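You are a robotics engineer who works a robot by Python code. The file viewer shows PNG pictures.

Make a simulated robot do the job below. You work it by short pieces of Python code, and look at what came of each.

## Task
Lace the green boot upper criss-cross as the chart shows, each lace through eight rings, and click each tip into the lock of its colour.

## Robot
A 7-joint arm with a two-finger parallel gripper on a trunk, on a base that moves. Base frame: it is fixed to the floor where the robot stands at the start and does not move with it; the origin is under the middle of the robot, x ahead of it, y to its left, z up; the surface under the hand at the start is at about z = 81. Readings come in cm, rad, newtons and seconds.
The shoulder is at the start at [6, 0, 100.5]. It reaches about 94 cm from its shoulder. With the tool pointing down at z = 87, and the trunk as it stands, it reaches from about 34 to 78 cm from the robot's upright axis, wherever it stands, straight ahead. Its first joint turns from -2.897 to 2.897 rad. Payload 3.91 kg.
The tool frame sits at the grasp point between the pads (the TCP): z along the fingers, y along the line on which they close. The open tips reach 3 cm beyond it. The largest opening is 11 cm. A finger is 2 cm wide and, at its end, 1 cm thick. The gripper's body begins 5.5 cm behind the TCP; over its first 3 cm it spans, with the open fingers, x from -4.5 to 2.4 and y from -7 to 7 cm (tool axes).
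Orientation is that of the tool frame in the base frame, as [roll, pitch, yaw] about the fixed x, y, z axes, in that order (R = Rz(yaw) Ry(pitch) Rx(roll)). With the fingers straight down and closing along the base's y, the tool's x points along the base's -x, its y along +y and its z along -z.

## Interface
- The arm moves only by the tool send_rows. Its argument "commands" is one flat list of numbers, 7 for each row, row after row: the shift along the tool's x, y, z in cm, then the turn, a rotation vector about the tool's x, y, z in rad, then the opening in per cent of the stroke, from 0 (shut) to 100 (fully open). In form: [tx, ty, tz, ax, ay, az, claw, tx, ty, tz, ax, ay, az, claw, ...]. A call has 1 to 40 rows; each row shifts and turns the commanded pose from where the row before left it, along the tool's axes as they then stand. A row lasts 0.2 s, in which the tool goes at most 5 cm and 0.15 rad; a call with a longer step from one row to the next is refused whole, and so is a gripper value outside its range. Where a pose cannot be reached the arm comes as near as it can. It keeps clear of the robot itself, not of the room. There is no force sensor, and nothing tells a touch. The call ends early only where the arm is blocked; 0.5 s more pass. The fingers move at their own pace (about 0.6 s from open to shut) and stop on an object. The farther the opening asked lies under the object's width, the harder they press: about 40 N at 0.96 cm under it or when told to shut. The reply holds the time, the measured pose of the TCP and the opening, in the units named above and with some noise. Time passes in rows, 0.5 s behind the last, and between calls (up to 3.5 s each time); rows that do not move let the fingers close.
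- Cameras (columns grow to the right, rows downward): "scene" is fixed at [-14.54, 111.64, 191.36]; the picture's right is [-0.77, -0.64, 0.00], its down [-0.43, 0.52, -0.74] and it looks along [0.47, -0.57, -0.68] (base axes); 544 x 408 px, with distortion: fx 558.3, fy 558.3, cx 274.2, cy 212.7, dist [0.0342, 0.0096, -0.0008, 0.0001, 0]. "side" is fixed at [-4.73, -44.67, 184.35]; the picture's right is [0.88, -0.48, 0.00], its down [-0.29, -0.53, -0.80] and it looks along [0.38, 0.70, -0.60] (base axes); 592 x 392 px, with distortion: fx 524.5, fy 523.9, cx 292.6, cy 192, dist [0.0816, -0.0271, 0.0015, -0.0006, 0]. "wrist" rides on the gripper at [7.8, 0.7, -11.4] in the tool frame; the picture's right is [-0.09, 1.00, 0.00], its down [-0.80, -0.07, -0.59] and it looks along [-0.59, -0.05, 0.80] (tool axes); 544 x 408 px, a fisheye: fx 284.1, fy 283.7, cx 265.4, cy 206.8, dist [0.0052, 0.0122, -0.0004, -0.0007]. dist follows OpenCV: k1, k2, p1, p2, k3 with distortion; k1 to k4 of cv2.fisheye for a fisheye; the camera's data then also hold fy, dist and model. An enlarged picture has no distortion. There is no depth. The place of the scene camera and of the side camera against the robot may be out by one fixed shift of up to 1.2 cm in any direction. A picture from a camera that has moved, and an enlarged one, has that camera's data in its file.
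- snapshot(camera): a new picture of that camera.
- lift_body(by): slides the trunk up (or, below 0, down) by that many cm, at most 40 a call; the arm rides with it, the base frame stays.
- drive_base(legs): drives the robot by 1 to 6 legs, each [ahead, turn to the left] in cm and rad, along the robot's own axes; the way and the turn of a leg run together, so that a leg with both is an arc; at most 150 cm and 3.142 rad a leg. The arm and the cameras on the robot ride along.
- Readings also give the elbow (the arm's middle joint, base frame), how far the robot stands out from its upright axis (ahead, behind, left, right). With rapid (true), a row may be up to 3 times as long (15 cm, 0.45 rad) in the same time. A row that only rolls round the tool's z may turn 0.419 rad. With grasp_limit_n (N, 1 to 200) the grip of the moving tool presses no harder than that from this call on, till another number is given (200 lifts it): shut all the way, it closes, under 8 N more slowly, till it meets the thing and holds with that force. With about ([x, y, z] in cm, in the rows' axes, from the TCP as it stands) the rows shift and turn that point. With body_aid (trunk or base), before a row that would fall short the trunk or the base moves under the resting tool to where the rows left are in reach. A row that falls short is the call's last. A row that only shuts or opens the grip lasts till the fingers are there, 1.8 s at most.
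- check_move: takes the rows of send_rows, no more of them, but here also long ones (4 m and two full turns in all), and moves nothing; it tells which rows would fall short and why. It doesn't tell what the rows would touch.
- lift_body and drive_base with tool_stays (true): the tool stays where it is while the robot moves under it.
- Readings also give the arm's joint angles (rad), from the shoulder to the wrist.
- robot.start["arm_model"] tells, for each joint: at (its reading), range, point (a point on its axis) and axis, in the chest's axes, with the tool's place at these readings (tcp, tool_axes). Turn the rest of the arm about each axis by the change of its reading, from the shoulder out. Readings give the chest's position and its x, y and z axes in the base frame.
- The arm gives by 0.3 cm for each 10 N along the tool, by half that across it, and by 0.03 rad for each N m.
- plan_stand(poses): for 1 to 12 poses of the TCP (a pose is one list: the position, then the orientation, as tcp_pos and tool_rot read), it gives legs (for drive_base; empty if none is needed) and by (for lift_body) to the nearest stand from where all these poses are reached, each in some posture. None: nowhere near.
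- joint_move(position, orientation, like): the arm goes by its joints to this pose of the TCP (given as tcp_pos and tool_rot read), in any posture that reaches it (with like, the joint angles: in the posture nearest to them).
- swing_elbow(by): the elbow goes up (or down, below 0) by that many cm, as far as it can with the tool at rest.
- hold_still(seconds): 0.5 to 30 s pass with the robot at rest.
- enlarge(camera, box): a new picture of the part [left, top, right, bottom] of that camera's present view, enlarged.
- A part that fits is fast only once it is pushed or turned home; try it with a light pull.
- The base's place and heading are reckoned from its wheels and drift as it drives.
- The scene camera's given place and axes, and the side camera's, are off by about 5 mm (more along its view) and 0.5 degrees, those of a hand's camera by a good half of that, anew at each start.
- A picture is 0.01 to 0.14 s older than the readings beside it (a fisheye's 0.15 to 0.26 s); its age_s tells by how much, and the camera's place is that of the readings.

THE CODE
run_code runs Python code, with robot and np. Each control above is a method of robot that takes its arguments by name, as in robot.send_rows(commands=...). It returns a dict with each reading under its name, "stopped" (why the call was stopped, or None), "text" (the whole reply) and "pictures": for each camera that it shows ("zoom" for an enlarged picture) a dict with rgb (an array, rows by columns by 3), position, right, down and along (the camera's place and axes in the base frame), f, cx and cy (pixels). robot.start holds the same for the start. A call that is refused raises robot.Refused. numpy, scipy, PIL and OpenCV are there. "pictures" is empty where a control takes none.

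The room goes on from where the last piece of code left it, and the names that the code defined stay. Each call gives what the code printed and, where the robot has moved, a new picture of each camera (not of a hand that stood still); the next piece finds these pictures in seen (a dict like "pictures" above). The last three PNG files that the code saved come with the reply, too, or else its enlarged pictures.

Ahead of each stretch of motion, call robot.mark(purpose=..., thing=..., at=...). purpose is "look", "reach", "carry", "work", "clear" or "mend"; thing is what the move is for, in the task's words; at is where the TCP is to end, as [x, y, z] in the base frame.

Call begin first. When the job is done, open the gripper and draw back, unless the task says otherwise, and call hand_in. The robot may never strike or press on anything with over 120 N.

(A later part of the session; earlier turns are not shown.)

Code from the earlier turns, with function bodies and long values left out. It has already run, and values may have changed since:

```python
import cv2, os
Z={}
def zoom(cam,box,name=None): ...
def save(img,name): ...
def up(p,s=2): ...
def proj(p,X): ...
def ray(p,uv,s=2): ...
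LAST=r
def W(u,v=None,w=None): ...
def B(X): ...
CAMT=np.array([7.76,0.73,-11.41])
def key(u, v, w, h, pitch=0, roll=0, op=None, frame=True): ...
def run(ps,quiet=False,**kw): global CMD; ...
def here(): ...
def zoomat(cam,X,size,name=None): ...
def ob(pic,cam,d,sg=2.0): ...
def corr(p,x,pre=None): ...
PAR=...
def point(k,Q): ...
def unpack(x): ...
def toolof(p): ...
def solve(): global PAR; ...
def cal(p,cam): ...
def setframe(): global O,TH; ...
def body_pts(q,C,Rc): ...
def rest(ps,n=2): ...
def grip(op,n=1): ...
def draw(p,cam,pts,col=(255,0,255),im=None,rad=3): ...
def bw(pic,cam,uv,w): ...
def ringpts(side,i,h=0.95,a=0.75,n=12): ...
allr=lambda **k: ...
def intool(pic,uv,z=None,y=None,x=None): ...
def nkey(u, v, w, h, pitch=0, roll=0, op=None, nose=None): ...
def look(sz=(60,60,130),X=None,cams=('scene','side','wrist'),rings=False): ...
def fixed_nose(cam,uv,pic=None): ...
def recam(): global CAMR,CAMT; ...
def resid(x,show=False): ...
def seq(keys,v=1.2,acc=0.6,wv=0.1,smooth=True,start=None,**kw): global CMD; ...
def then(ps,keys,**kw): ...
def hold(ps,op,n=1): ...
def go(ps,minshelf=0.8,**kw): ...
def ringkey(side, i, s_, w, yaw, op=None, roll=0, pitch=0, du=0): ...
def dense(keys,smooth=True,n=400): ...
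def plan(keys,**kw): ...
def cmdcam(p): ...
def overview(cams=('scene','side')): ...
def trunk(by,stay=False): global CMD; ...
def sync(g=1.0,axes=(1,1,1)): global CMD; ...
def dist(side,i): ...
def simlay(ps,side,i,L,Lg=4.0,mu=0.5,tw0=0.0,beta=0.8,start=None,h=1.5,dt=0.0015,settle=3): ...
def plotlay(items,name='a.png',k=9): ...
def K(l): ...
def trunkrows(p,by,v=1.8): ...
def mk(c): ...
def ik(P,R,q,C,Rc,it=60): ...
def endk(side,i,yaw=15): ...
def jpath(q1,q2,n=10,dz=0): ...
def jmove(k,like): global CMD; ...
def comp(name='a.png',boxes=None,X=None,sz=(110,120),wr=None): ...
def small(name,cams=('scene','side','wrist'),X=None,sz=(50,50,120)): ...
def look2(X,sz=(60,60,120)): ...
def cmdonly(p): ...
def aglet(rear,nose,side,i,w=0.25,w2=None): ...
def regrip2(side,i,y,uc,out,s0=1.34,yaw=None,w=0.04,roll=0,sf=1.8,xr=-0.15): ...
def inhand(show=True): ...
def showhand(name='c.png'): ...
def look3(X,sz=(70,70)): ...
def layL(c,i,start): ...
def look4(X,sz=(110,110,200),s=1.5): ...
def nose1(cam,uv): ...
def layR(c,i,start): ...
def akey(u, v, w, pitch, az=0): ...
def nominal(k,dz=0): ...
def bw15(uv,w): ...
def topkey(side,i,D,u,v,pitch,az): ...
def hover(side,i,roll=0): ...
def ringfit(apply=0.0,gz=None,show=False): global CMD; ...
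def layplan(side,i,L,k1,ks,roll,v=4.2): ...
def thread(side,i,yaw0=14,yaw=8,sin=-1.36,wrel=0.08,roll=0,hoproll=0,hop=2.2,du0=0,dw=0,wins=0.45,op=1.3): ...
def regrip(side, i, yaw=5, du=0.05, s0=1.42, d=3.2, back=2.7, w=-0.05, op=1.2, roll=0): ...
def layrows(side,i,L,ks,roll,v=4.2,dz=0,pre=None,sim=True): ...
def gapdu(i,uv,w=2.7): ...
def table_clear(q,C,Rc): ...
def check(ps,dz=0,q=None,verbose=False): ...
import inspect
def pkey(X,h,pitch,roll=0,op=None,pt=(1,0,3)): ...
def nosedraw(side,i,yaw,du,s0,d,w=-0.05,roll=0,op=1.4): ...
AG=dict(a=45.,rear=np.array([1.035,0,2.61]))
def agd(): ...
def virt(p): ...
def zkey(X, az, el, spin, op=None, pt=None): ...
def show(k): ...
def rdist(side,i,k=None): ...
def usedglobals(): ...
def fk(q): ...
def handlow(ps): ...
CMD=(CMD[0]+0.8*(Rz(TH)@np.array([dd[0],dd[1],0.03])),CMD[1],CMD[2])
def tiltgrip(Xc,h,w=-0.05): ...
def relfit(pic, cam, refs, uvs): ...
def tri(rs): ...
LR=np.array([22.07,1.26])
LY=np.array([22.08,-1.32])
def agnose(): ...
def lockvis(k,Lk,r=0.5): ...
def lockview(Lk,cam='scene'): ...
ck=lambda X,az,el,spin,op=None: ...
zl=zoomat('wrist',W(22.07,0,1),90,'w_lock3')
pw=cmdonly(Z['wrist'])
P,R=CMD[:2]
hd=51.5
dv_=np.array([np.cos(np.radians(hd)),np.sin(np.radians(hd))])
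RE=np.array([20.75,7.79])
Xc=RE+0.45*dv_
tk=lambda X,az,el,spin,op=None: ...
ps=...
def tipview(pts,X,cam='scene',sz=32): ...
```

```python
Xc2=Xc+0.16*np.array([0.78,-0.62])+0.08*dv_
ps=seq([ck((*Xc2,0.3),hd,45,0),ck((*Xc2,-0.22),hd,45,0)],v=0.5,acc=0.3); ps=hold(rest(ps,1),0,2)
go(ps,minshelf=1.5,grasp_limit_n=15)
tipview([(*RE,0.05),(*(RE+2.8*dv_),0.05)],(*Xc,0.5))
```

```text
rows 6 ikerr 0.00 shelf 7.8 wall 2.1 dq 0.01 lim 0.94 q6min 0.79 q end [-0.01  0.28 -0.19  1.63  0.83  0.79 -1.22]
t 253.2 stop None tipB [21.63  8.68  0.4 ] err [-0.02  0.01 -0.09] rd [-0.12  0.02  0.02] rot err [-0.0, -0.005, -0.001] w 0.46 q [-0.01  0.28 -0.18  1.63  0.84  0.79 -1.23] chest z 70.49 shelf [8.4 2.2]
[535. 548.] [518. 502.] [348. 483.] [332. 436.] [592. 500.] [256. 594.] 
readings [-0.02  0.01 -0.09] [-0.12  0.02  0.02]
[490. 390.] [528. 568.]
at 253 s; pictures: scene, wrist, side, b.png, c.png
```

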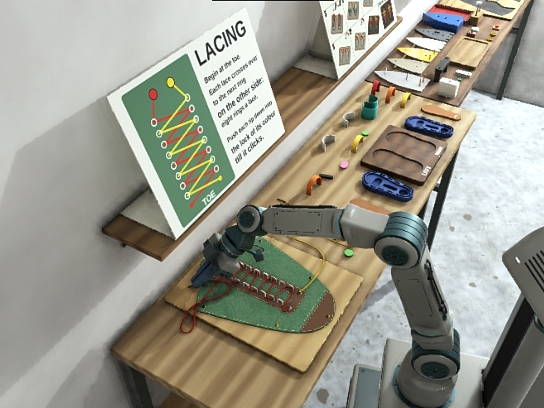

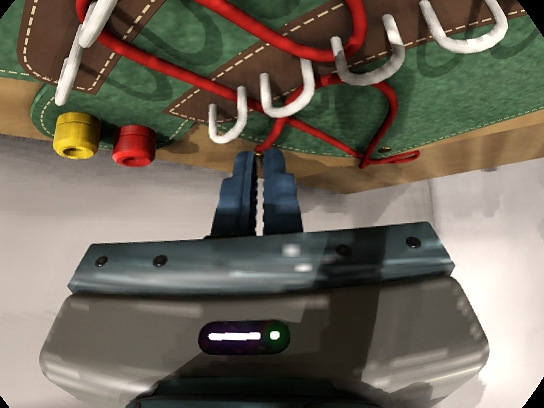

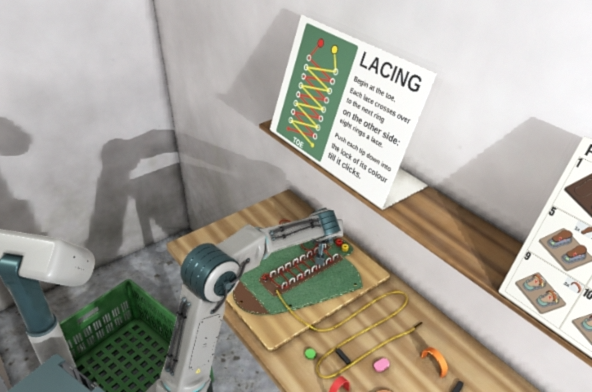

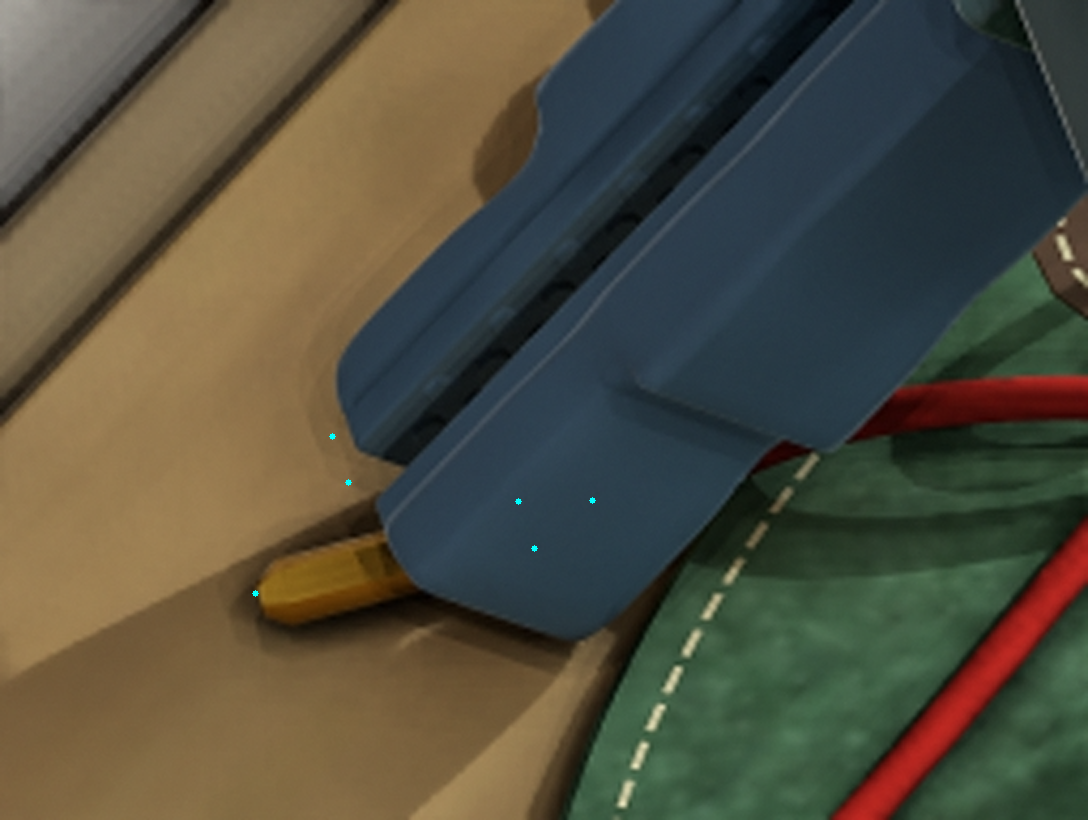

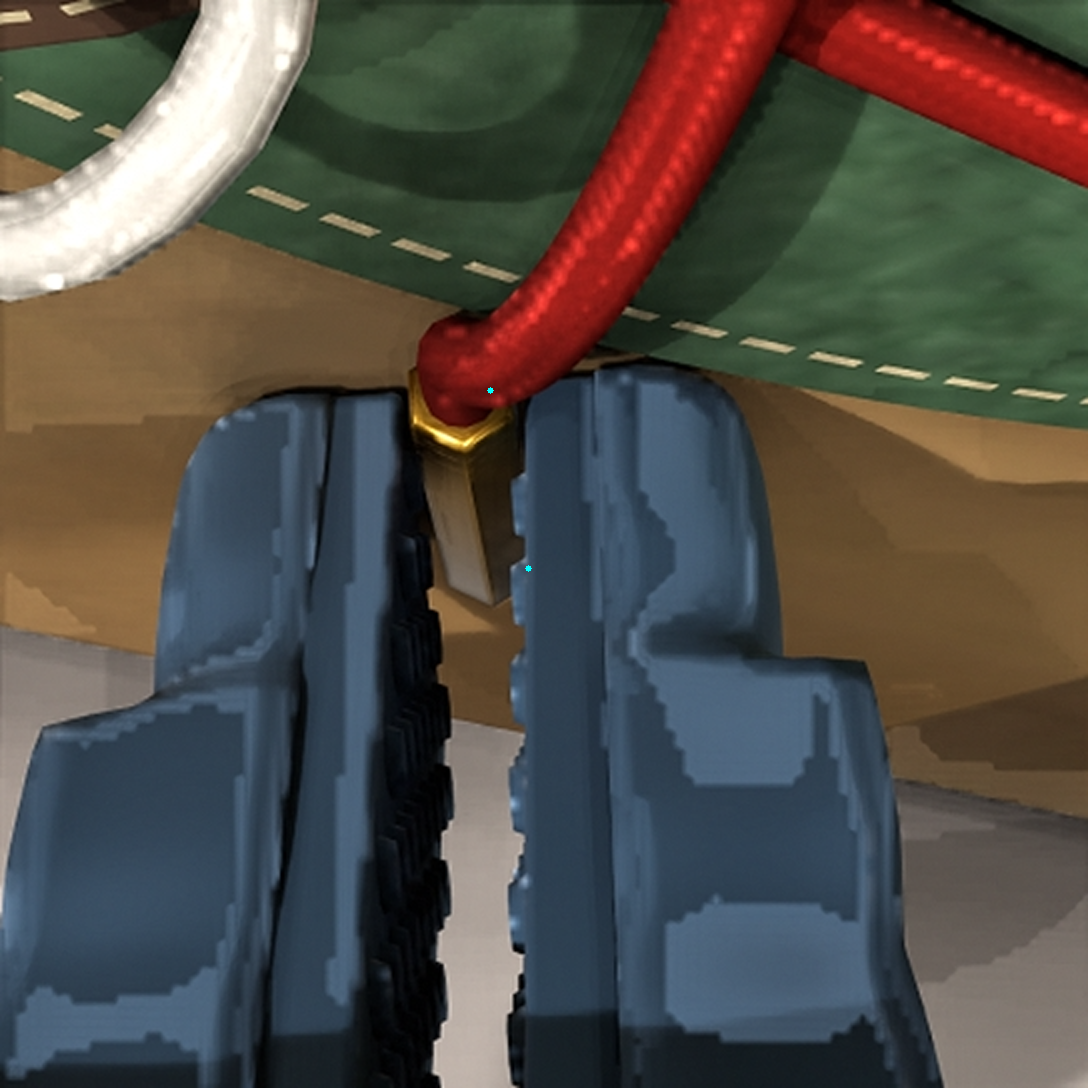

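```python
AG['rear']=np.array([1.17,0,2.47])
src=inspect.getsource(simlay).replace('def simlay(ps,side,i,L,','def simlay0(ps,side,i,L,x0=None,').replace("    v=np.zeros_like(x); im=","    if x0 is not None:\n        from scipy.interpolate import CubicSpline\n        x0=np.vstack([x0,E[0]]); t0=np.r_[0,np.cumsum(np.linalg.norm(np.diff(x0,axis=0),axis=1))]; xx=CubicSpline(t0,x0)(np.linspace(0,t0[-1],600)); s0=np.r_[0,np.cumsum(np.linalg.norm(np.diff(xx,axis=0),axis=1))]; x[1:-1]=np.stack([np.interp(np.linspace(0,s0[-1],n+1),s0,xx[:,k]) for k in range(3)],1); h=s0[-1]/n\n    v=np.zeros_like(x); im=")
exec(src)
x0=np.array([(17.46,2.6,.6),(17.2,8,.2),(17.4,14,.2),(16.6,18,.2),(16.2,21,.2),(17.5,23.3,.2),(19.3,22,.2),(19.2,18,.2),(17.5,14.3,.2),(14.8,10.5,.2),(14.4,7.5,.2),(16,5.7,.2),(18.6,5.9,.2)])
wp=(20.6,3.3,2.6); outs=[]; cands=[]
for ks in ([zkey((23,11,2),50,45,15),zkey((23.3,13,6),48,44,70),zkey((23,9,6),50,44,130),zkey((21.6,5.3,3.8),54,45,168)],
           [zkey((23,11.5,2),50,45,10),zkey((23.5,19,7),47,42,50),zkey((23.8,22,9),45,40,85),zkey((23.8,14,7),48,42,130),zkey((22,6.2,4),54,45,168)],
           [zkey((23,11.5,2),50,45,5),zkey((23.5,21,6),47,42,30),zkey((23.8,29,9),45,38,65),zkey((23.8,17,7),47,42,120),zkey((22,6.4,4),54,45,168)]):
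    ps=seq(ks+[zkey(wp,56,45,180)],v=4.0,acc=0.8); res,q=check(ps); print(handlow(ps)[0].min()); cands.append(ps)
    outs.append(simlay0([virt(p) for p in ps+seq([zkey((*LR,0.5),56,45,180)],start=ps[-1])],1,8,47.5,x0=x0,mu=1.0,Lg=3.6,start=virt(CMD)))
plotlay(outs,k=7)
```

```text
rows 35 ikerr 0.00 shelf 1.9 wall 2.0 dq 0.12 lim 0.94 q6min 0.79 q end [-0.21  0.27 -0.6   1.57  0.95  1.07  1.76]
3.3
rows 35 ikerr 0.00 shelf 1.3 wall 1.8 dq 0.14 lim 0.93 q6min 0.75 q end [-0.25  0.28 -0.65  1.57  0.97  1.08  1.75]
3.3
rows 36 ikerr 0.00 shelf 1.8 wall 1.9 dq 0.15 lim 0.91 q6min 0.69 q end [-0.28  0.29 -0.69  1.57  0.98  1.09  1.74]
3.6
at 253 s; pictures: a.png
```

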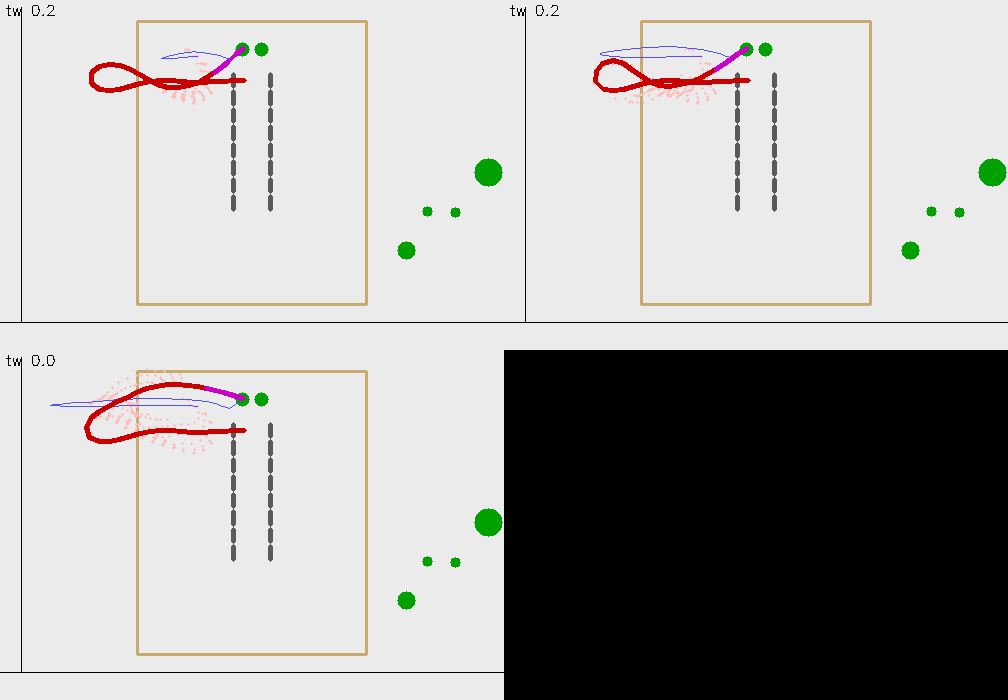

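```python
ps=seq([zkey((23,11.5,1.8),50,44,5),zkey((23.3,21,5.5),47,39,30),zkey((23.5,29,8),45,35,65),zkey((23.4,17,6),47,39,120),zkey((21.8,6.4,3.7),53,44,168),zkey((20.3,2.9,2.5),55,45,180)],v=4.0,acc=0.8); print(handlow(ps))
plotlay([simlay0([virt(p) for p in ps+seq([zkey((*LR,0.5),55,45,180)],start=ps[-1])],1,8,47.5,x0=x0,mu=1.0,Lg=3.6,start=virt(CMD))],k=6,name='b.png')
robot.mark(purpose='mend',thing='red lace tip back to the red lock',at=[float(x) for x in zkey((*LR,1.6),55,45,180)[0]])
go(rest(ps,2),minshelf=1.8)
look4(W(21.3,1.5,2),(50,50,130),s=2)
```

```text
(array([3.4, 4. , 4.6, 5.1, 5.6, 6.1, 6.6, 6.9, 7. , 7.1, 7.3, 7.4, 7.5, 7.4, 7.4, 7.5, 7.5, 7.6, 7.6, 7.2, 6.8, 6.5, 6.3, 6.1, 6.1, 6.1, 6.2, 6.3,
       6.5, 6.6, 6.8, 7. , 7. , 7. , 6.9, 6.9]), array([0.2, 0.9, 1.6, 2.4, 3.1, 3.7, 4.2, 4.7, 5.2, 5.7, 6.2, 6.6, 7. , 7.1, 7.2, 7.2, 7.1, 7.1, 7. , 6.8, 6.5, 6.3, 6.1, 5.9, 5.7, 5.5, 5.4, 5.2,
       5. , 4.8, 4.6, 4.3, 4. , 3.7, 3.5, 3.4]))
rows 38 ikerr 0.00 shelf 3.6 wall 2.1 dq 0.14 lim 0.93 q6min 0.58 q end [-0.29  0.27 -0.7   1.6   0.98  1.07  1.75]
t 260.9 stop None tipB [19.96  2.49  4.02] err [-0.07 -0.04 -0.08] rd [-0.16 -0.22 -0.21] rot err [0.002, 0.001, -0.002] w 0.45 q [-0.27  0.27 -0.69  1.59  0.97  1.07  1.74] chest z 70.42 shelf [5.2 4.2]
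at 261 s; pictures: scene, wrist, side, b.png, a.png, c.png
```

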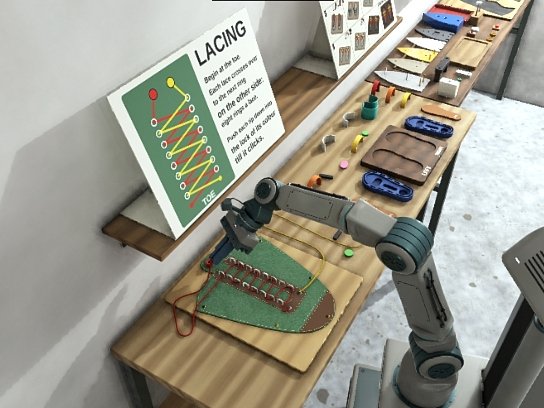

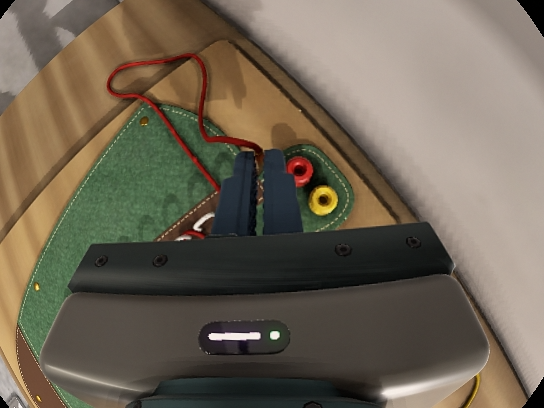

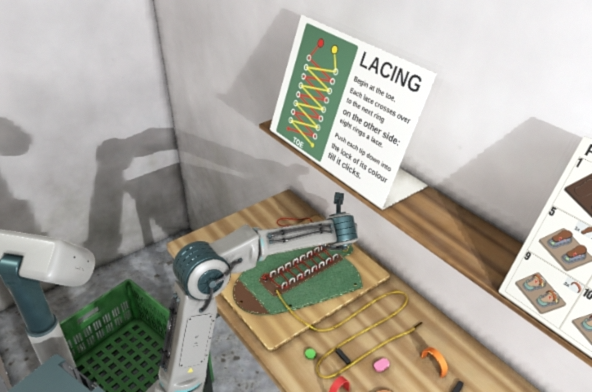

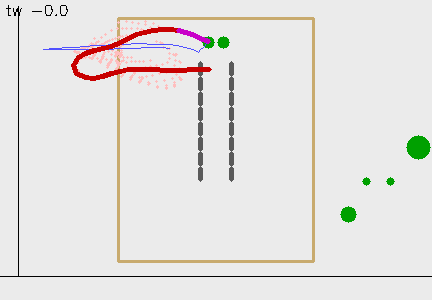

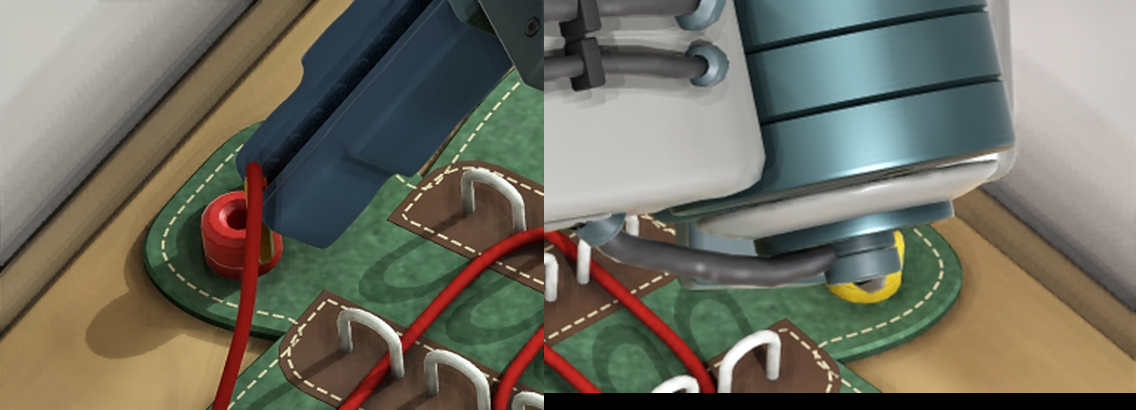

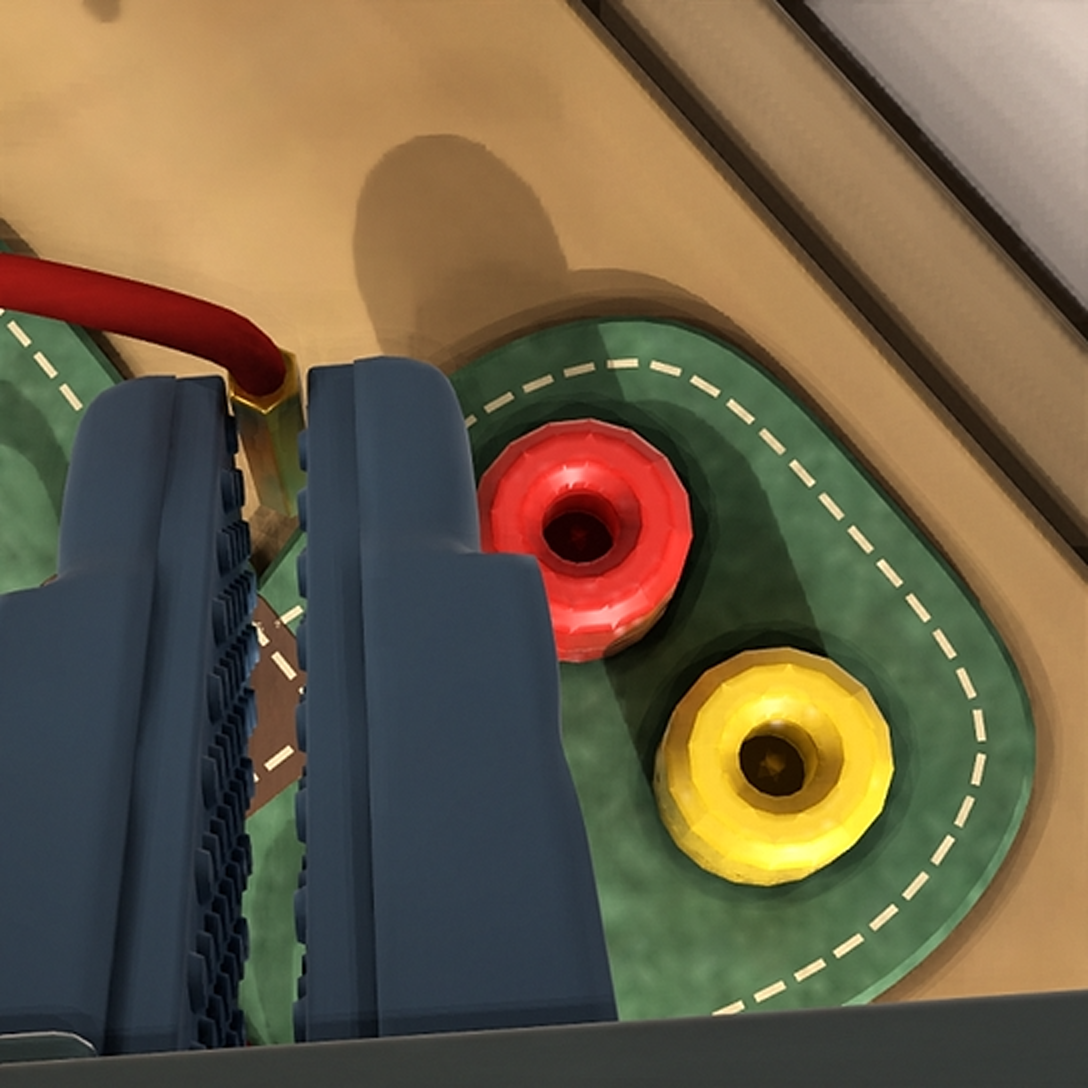

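```python
pw=cmdonly(Z['wrist']); e_=bw(pw,'wrist',(586,517),1.5); print(e_,bw(pw,'wrist',(783,756),1.5))
TG=e_[:2]+np.array([-0.07,-0.17]); print(TG)
ps=seq([zkey((21.7,1.7,2.3),55,45,180),zkey((*TG,1.8),55,45,180)],v=1.0,acc=0.4)
go(rest(ps,2),minshelf=1.5)
OFF=np.array([*(TG-LR),0.12]); lockview(LR)
```

```text
[22.24  1.42  1.5 ] [22.18 -1.18  1.5 ]
[22.17  1.25]
rows 6 ikerr 0.00 shelf 5.0 wall 2.3 dq 0.02 lim 0.89 q6min 1.09 q end [-0.21  0.33 -0.69  1.54  1.01  1.12  1.71]
t 262.3 stop None tipB [21.71  0.91  3.3 ] err [-0.19  0.03 -0.1 ] rd [-0.1  -0.19 -0.05] rot err [0.002, 0.001, -0.002] w 0.45 q [-0.21  0.33 -0.68  1.55  1.02  1.12  1.7 ] chest z 70.42 shelf [5.6 2.4]
[478. 227.] [504. 456.] [517. 498.] [529. 606.] readings [-0.19  0.03 -0.1 ] [-0.1  -0.19 -0.05]
at 262 s; pictures: scene, wrist, side, b.png, c.png
```

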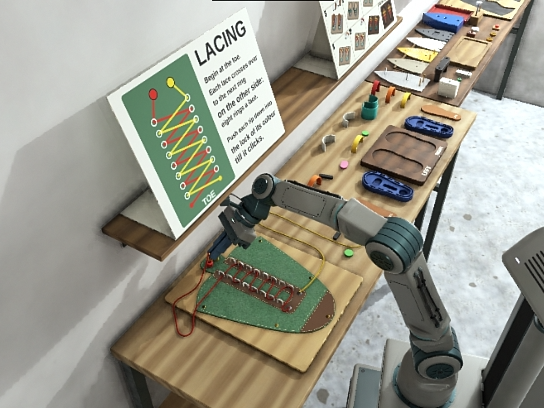

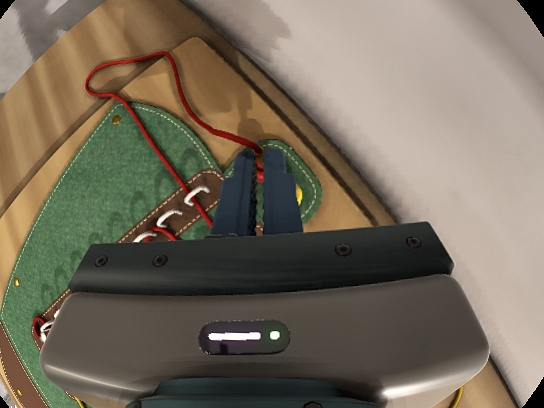

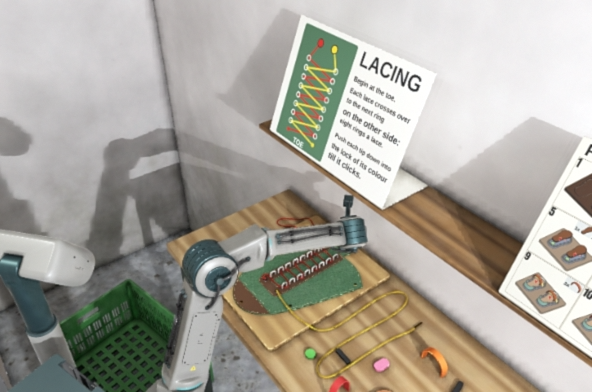

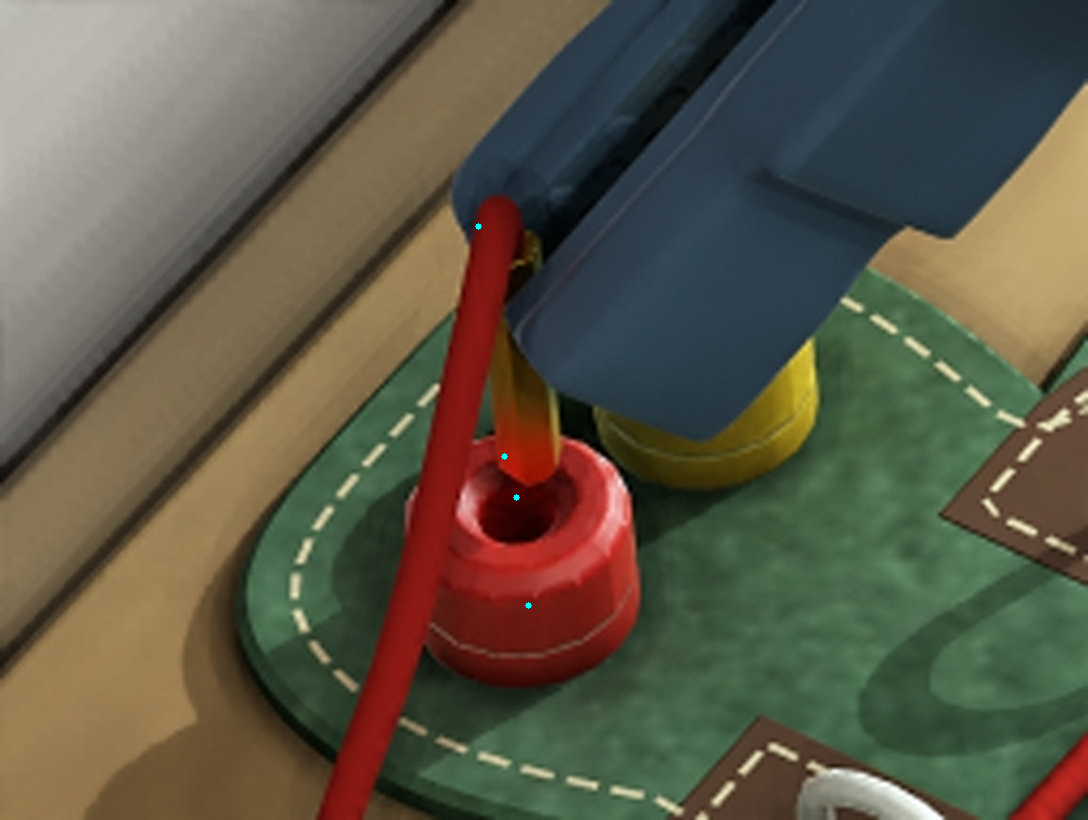

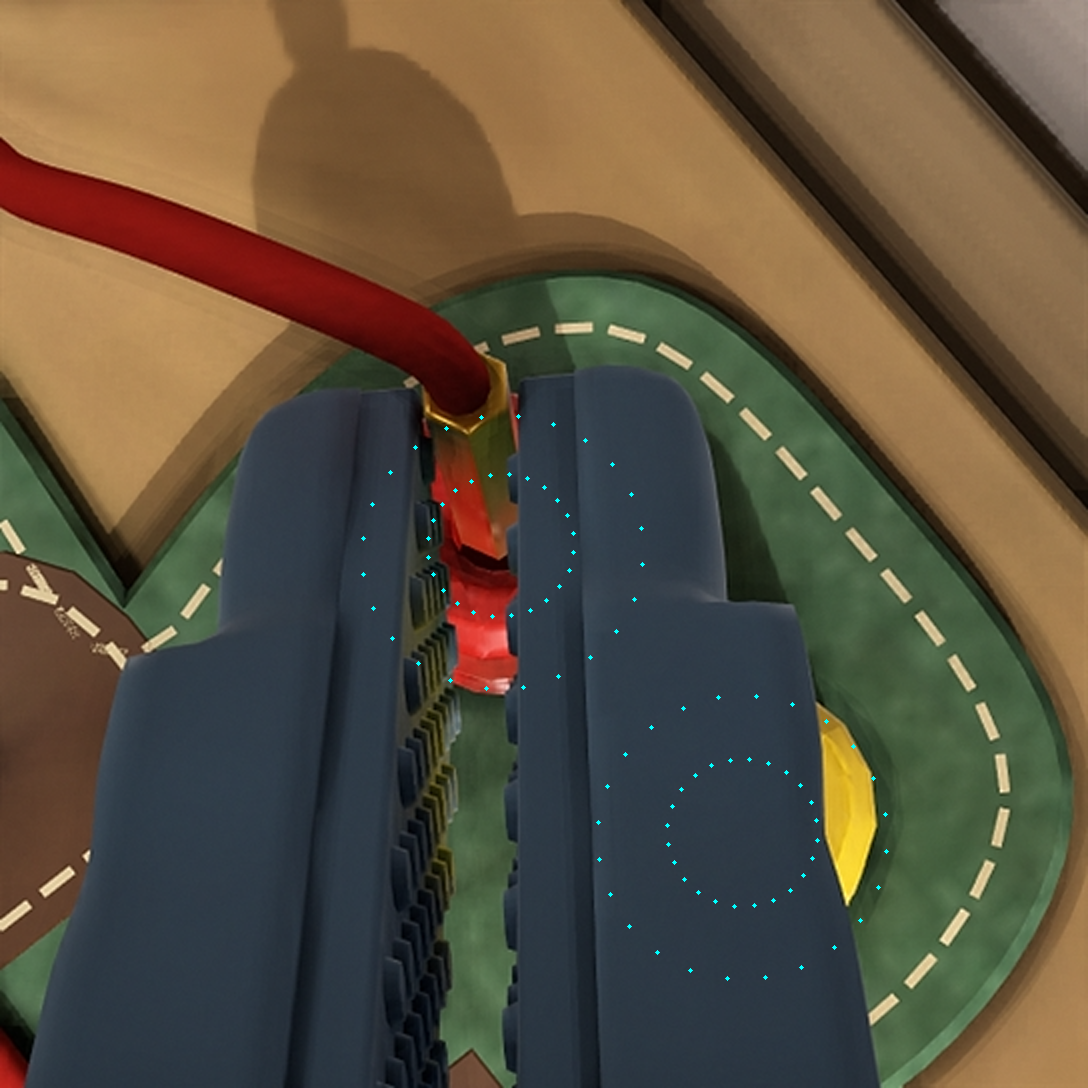

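```python
TG=np.array([22.20,1.38]); fw=np.array([np.cos(np.radians(55)),np.sin(np.radians(55))])
ps=seq([zkey((*TG,1.55),55,45,180),zkey((*TG,0.5),55,45,180),zkey((*(TG+0.12*fw),-0.15),55,45,180)],v=0.35,acc=0.2,v1=0.15,smooth=False)
robot.mark(purpose='work',thing='red lace tip: push it into the red lock',at=[float(x) for x in ps[-1][0]])
go(rest(ps,1),minshelf=1.5,grasp_limit_n=22)
OFF=np.array([0.13+0.12*fw[0],0.1+0.12*fw[1],-0.4]); lockview(LR)
```

```text
rows 7 ikerr 0.00 shelf 5.8 wall 2.2 dq 0.01 lim 0.90 q6min 1.08 q end [-0.21  0.34 -0.67  1.58  1.04  1.08  1.66]
t 263.8 stop None tipB [21.93  0.95  2.11] err [-0.12 -0.19  0.62] rd [-0.28 -0.19  0.55] rot err [-0.005, 0.02, -0.004] w 0.45 q [-0.2   0.33 -0.67  1.59  1.05  1.08  1.65] chest z 70.44 shelf [7.2 2.5]
[470. 400.] [496. 625.] [517. 498.] [529. 606.] readings [-0.12 -0.19  0.62] [-0.28 -0.19  0.55]
at 264 s; pictures: scene, wrist, side, b.png, c.png
```

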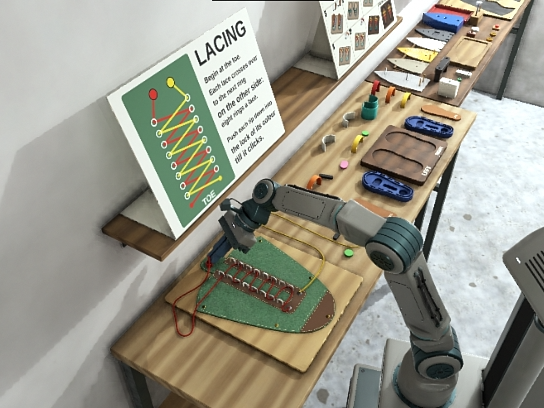

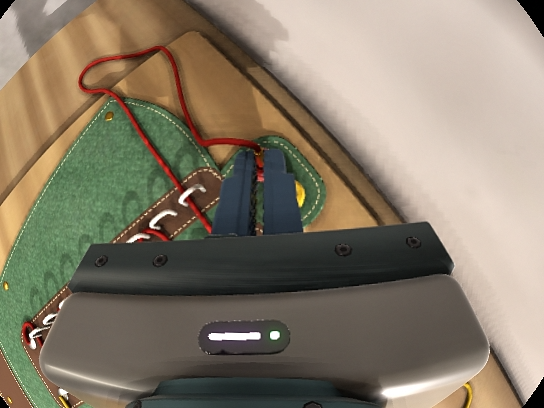

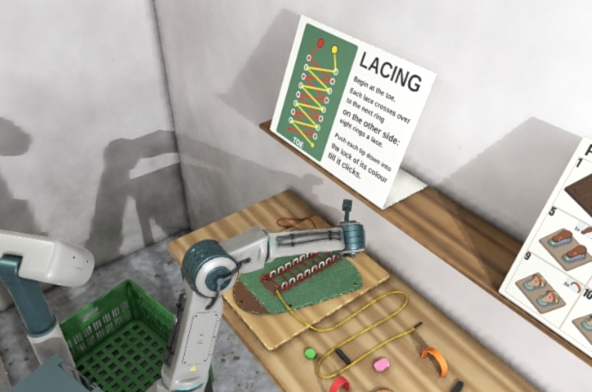

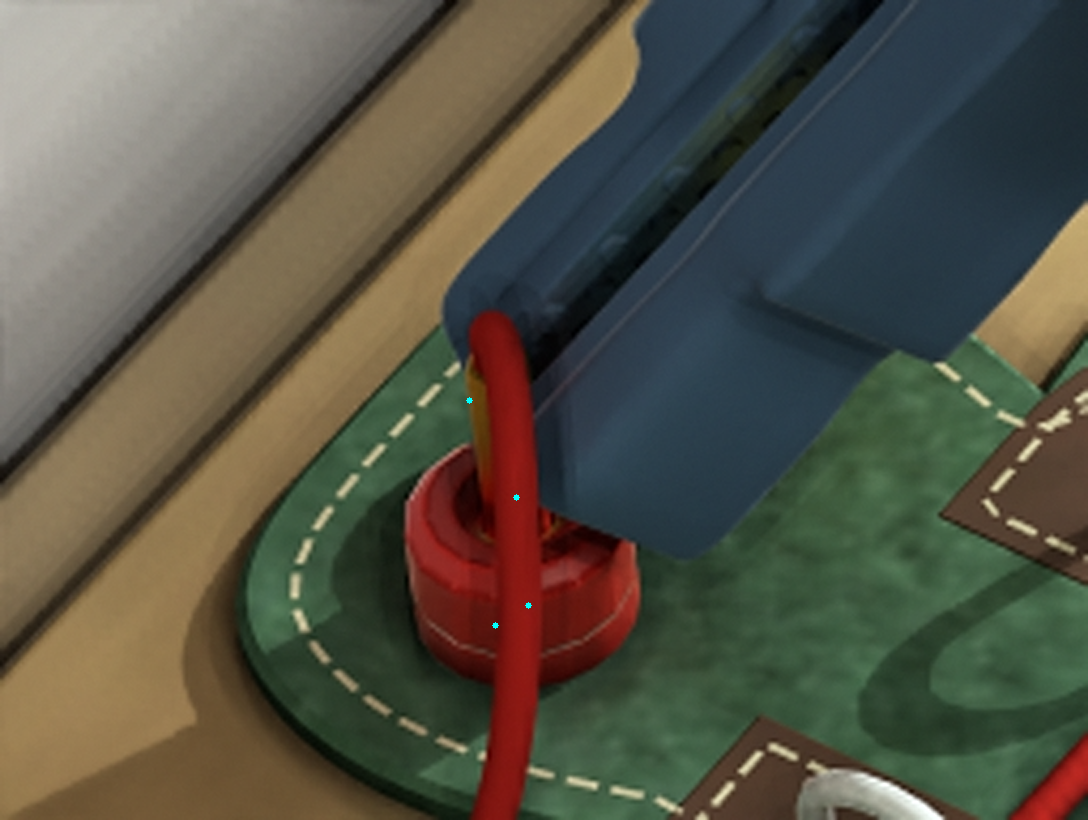

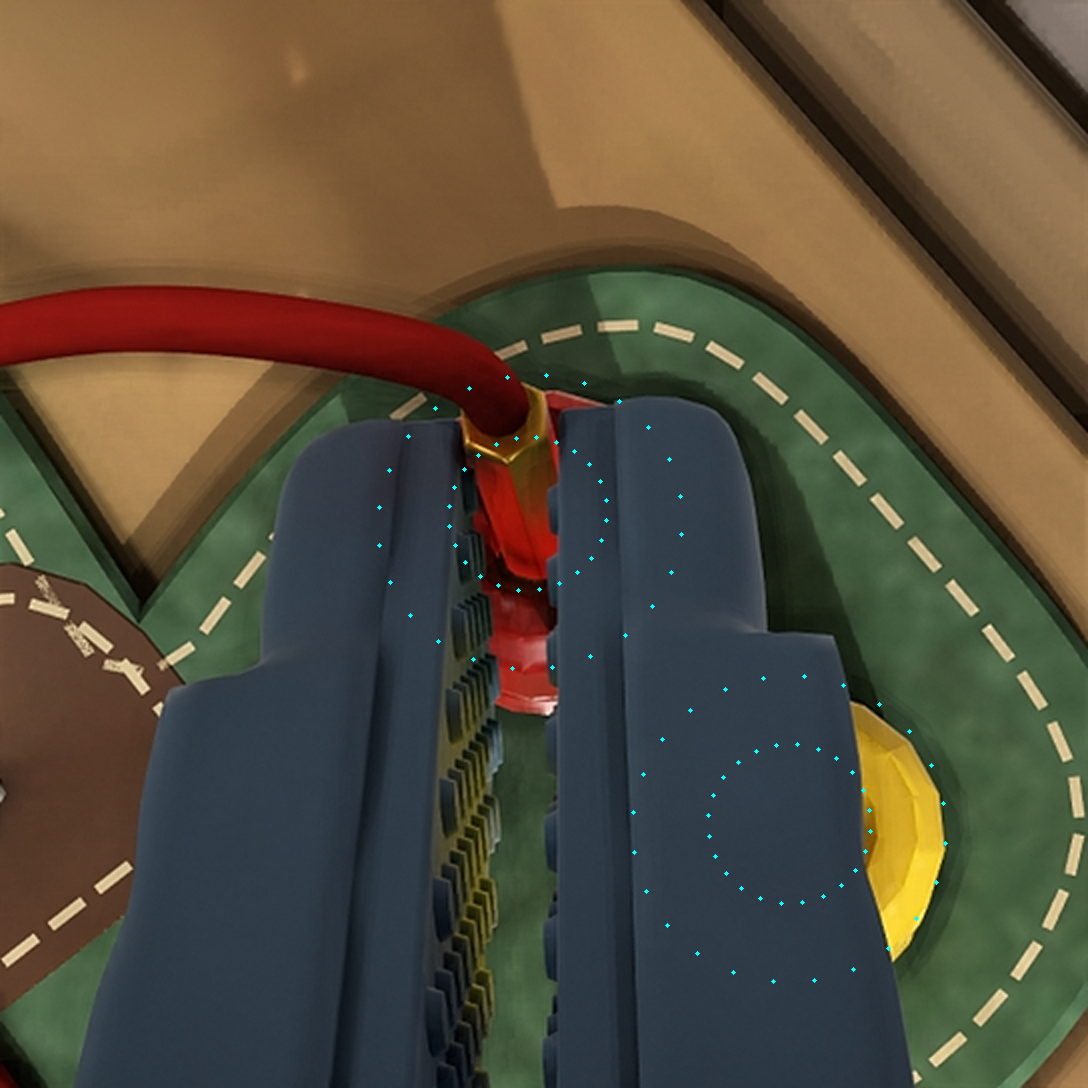

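```python
TN=TG-0.08*fw
k1=zkey((*TN,0.5),55,45,180,op=0); k2=zkey((*TN,0.88),55,45,180,op=0)
robot.mark(purpose='work',thing='red lace tip: light pull to check the red lock',at=[float(x) for x in k2[0]])
run(seq([k1],v=0.35,acc=0.3,v1=0.3),quiet=True)
za=zoomat('scene',W(*LR,2.2),32); wa=zoom('wrist',[230,125,290,185]); w1=LAST['width']
run([k1]+seq([k2],v=0.15,acc=0.2,start=k1),grasp_limit_n=4)
zb=zoomat('scene',W(*LR,2.2),32); wb=zoom('wrist',[230,125,290,185]); print(w1,LAST['width'])
def pair(a,b,box,name):
    x0_,y0_,x1_,y1_=box; im=np.hstack([up(a,3)[y0_:y1_,x0_:x1_],up(b,3)[y0_:y1_,x0_:x1_]]).copy()
    for yy in range(0,im.shape[0],60): im[yy,::6]=(0,255,255)
    save(im,name)
pair(za,zb,(550,380,1100,1060),'b.png'); pair(wa,wb,(500,450,1100,1350),'c.png')
```

```text
t 265.5 stop None tipB [21.89  1.05  2.17] err [ 0.    0.11 -0.29] rd [-0.08  0.04 -0.41] rot err [0.002, -0.005, -0.001] w 0.48 q [-0.21  0.34 -0.67  1.56  1.02  1.1   1.68] chest z 70.41 shelf [6.6 2.3]
0.45 0.48
at 266 s; pictures: scene, wrist, side, b.png, c.png
```

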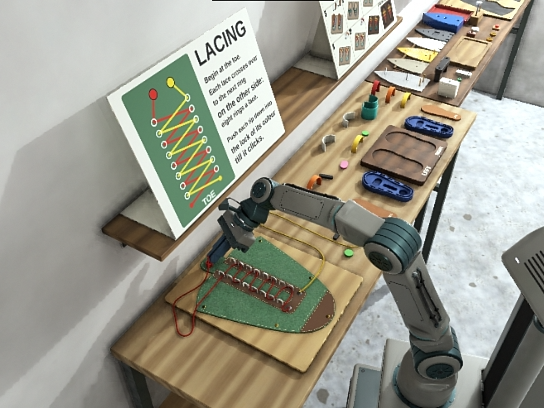

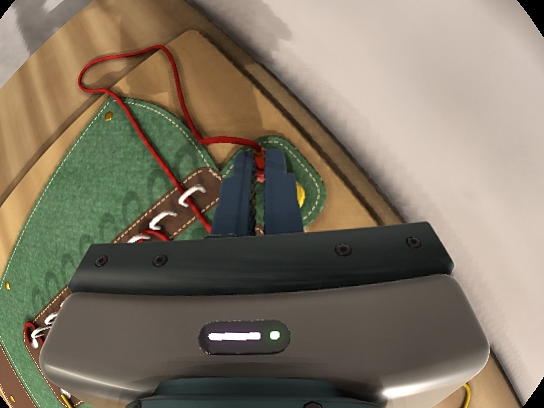

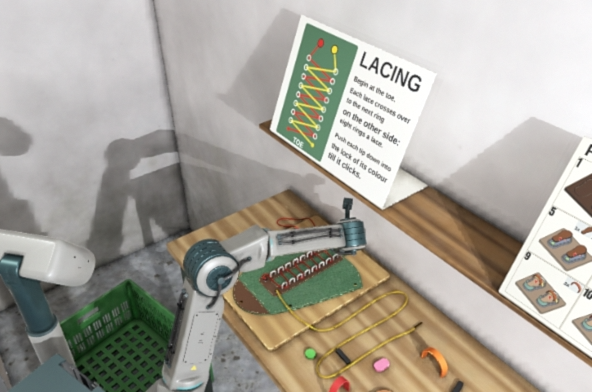

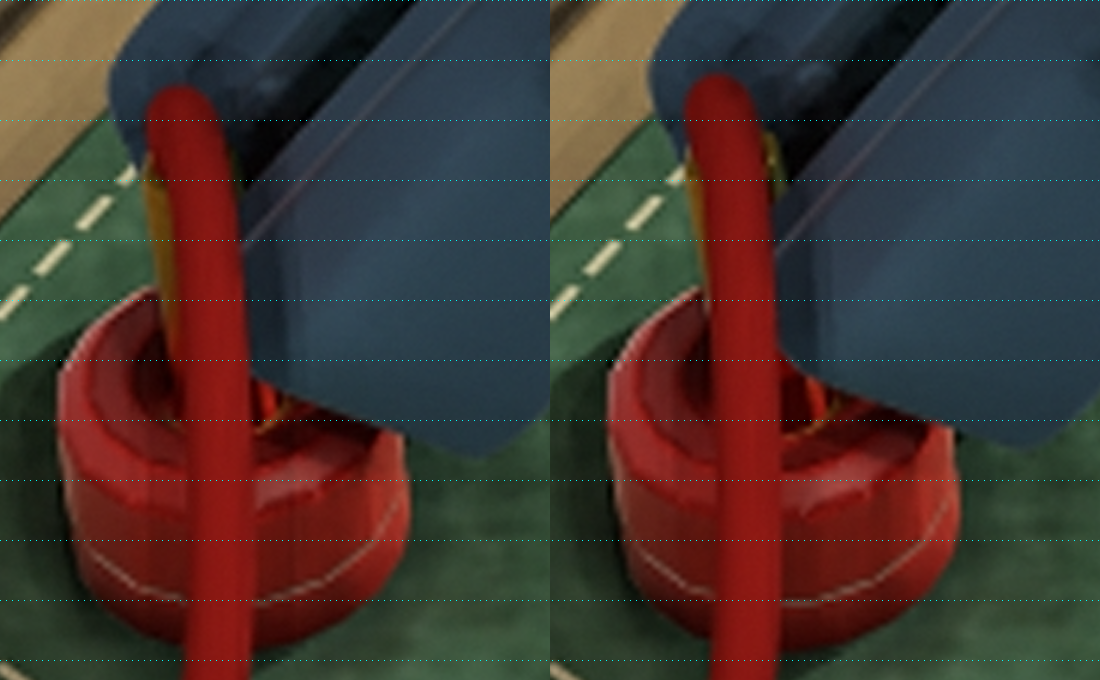

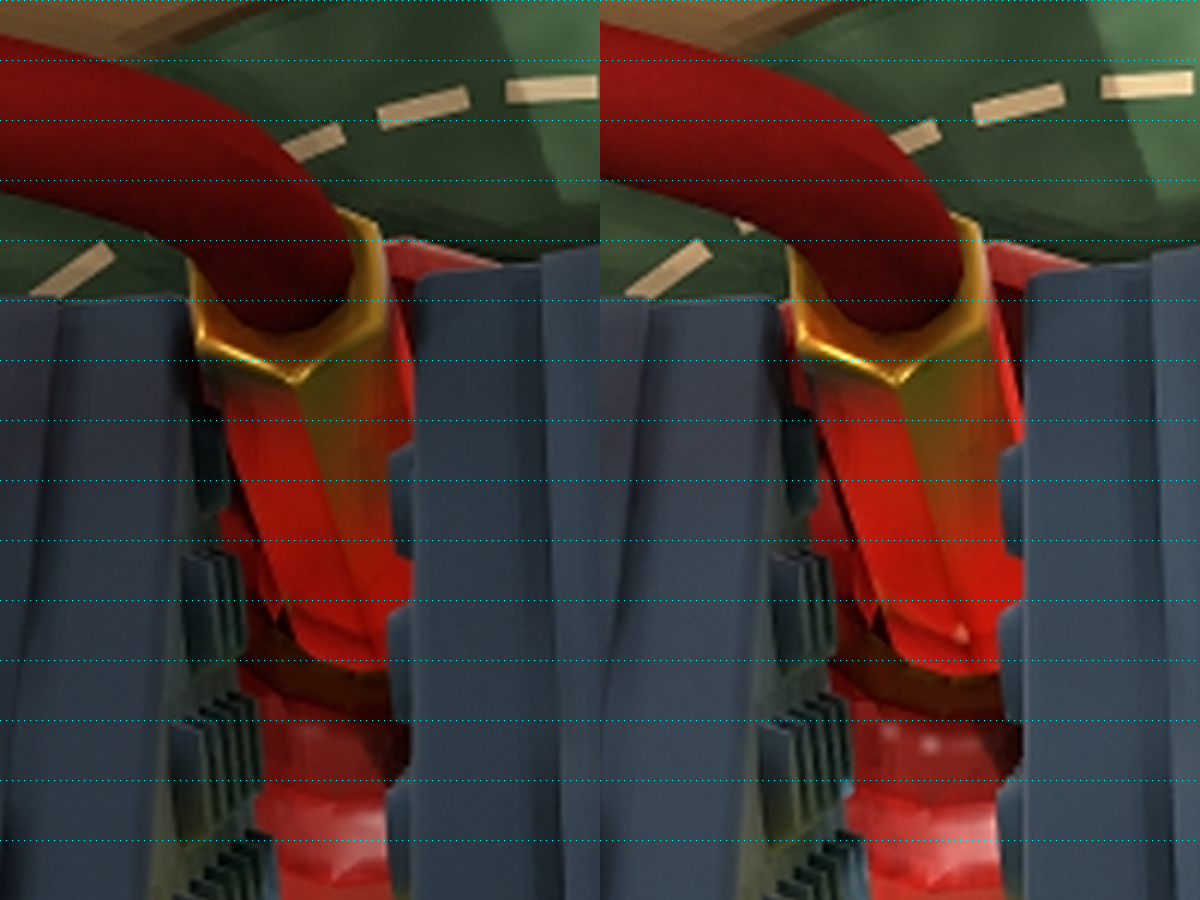

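```python
print(B(PAR['yr']),B(PAR['yn']))
YR=B(PAR['yr']); YN=B(PAR['yn'])
ims=[]
for cam in ('scene','side'):
    z=zoomat(cam,W(17,-32,-1),70,'y_'+cam); c=cal(z,cam); im=up(z).copy()
    for X in (PAR['yr'],PAR['yn']):
        u=proj(c,X)*2+.5; cv2.circle(im,(int(u[0]),int(u[1])),3,(255,0,255),-1)
    save(im,'a.png' if cam=='scene' else 'b.png')
ps=hold([],0) if False else grip(1.0,1)
ps=then(ps,[zkey((TN[0]-1.0,TN[1]-1.45,2.6),55,45,180,1.0),tk((18.5,-5,6.5),45,48,160,1.5),tk((15,-17,7),20,56,85),tk((16,-27,4.5),5,66,20),key(17.6,-31.3,1.6,1,17)],v=3.5,acc=0.7,wv=0.14)
res,q=check(ps); print(res[:,1].round(1)); print(handlow(ps))
res,q=check(seq([key(17.9,-31.3,-0.3,1,6),key(18,-31.3,-1.2,1,0)],start=ps[-1]),q=q); print(res[:,1].round(1))
```

```text
[ 18.07 -31.26  -0.95] [ 20.77 -31.19  -0.96]
rows 24 ikerr 0.00 shelf 1.7 wall 2.3 dq 0.16 lim 0.76 q6min 1.00 q end [ 0.18  0.39 -0.72  1.35  0.43  1.25 -0.64]
[6.4 5.8 4.8 3.7 3.2 3.3 3.4 3.6 4.  4.6 5.1 5.7 5.9 5.1 4.5 3.9 3.5 3.  2.8 2.3 1.8 1.7 2.  2.1]
(array([ 5.3,  6. ,  7. ,  7.8,  8.4,  8.4,  8.5,  8.7,  9. ,  9.3,  9.6, 10. , 10.1, 10.2, 10.3, 10.4, 10.4, 10.4, 10.4, 10.3, 10. ,  9.5,  9.2,
        9. ]), array([1.8, 2.4, 3.5, 4.5, 5.4, 5.6, 5.7, 5.8, 5.9, 6. , 6.1, 6.2, 6.2, 6. , 5.8, 5.5, 5.1, 4.7, 4.2, 3.7, 2.8, 2.1, 1.6, 1.3]))
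rows 4 ikerr 0.00 shelf 2.5 wall 4.7 dq 0.10 lim 0.43 q6min 1.32 q end [ 0.26  0.61 -0.71  1.08  0.38  1.57 -0.59]
table clearance 0.7
[0. 0. 0. 0.]
at 266 s; pictures: a.png, b.png
```

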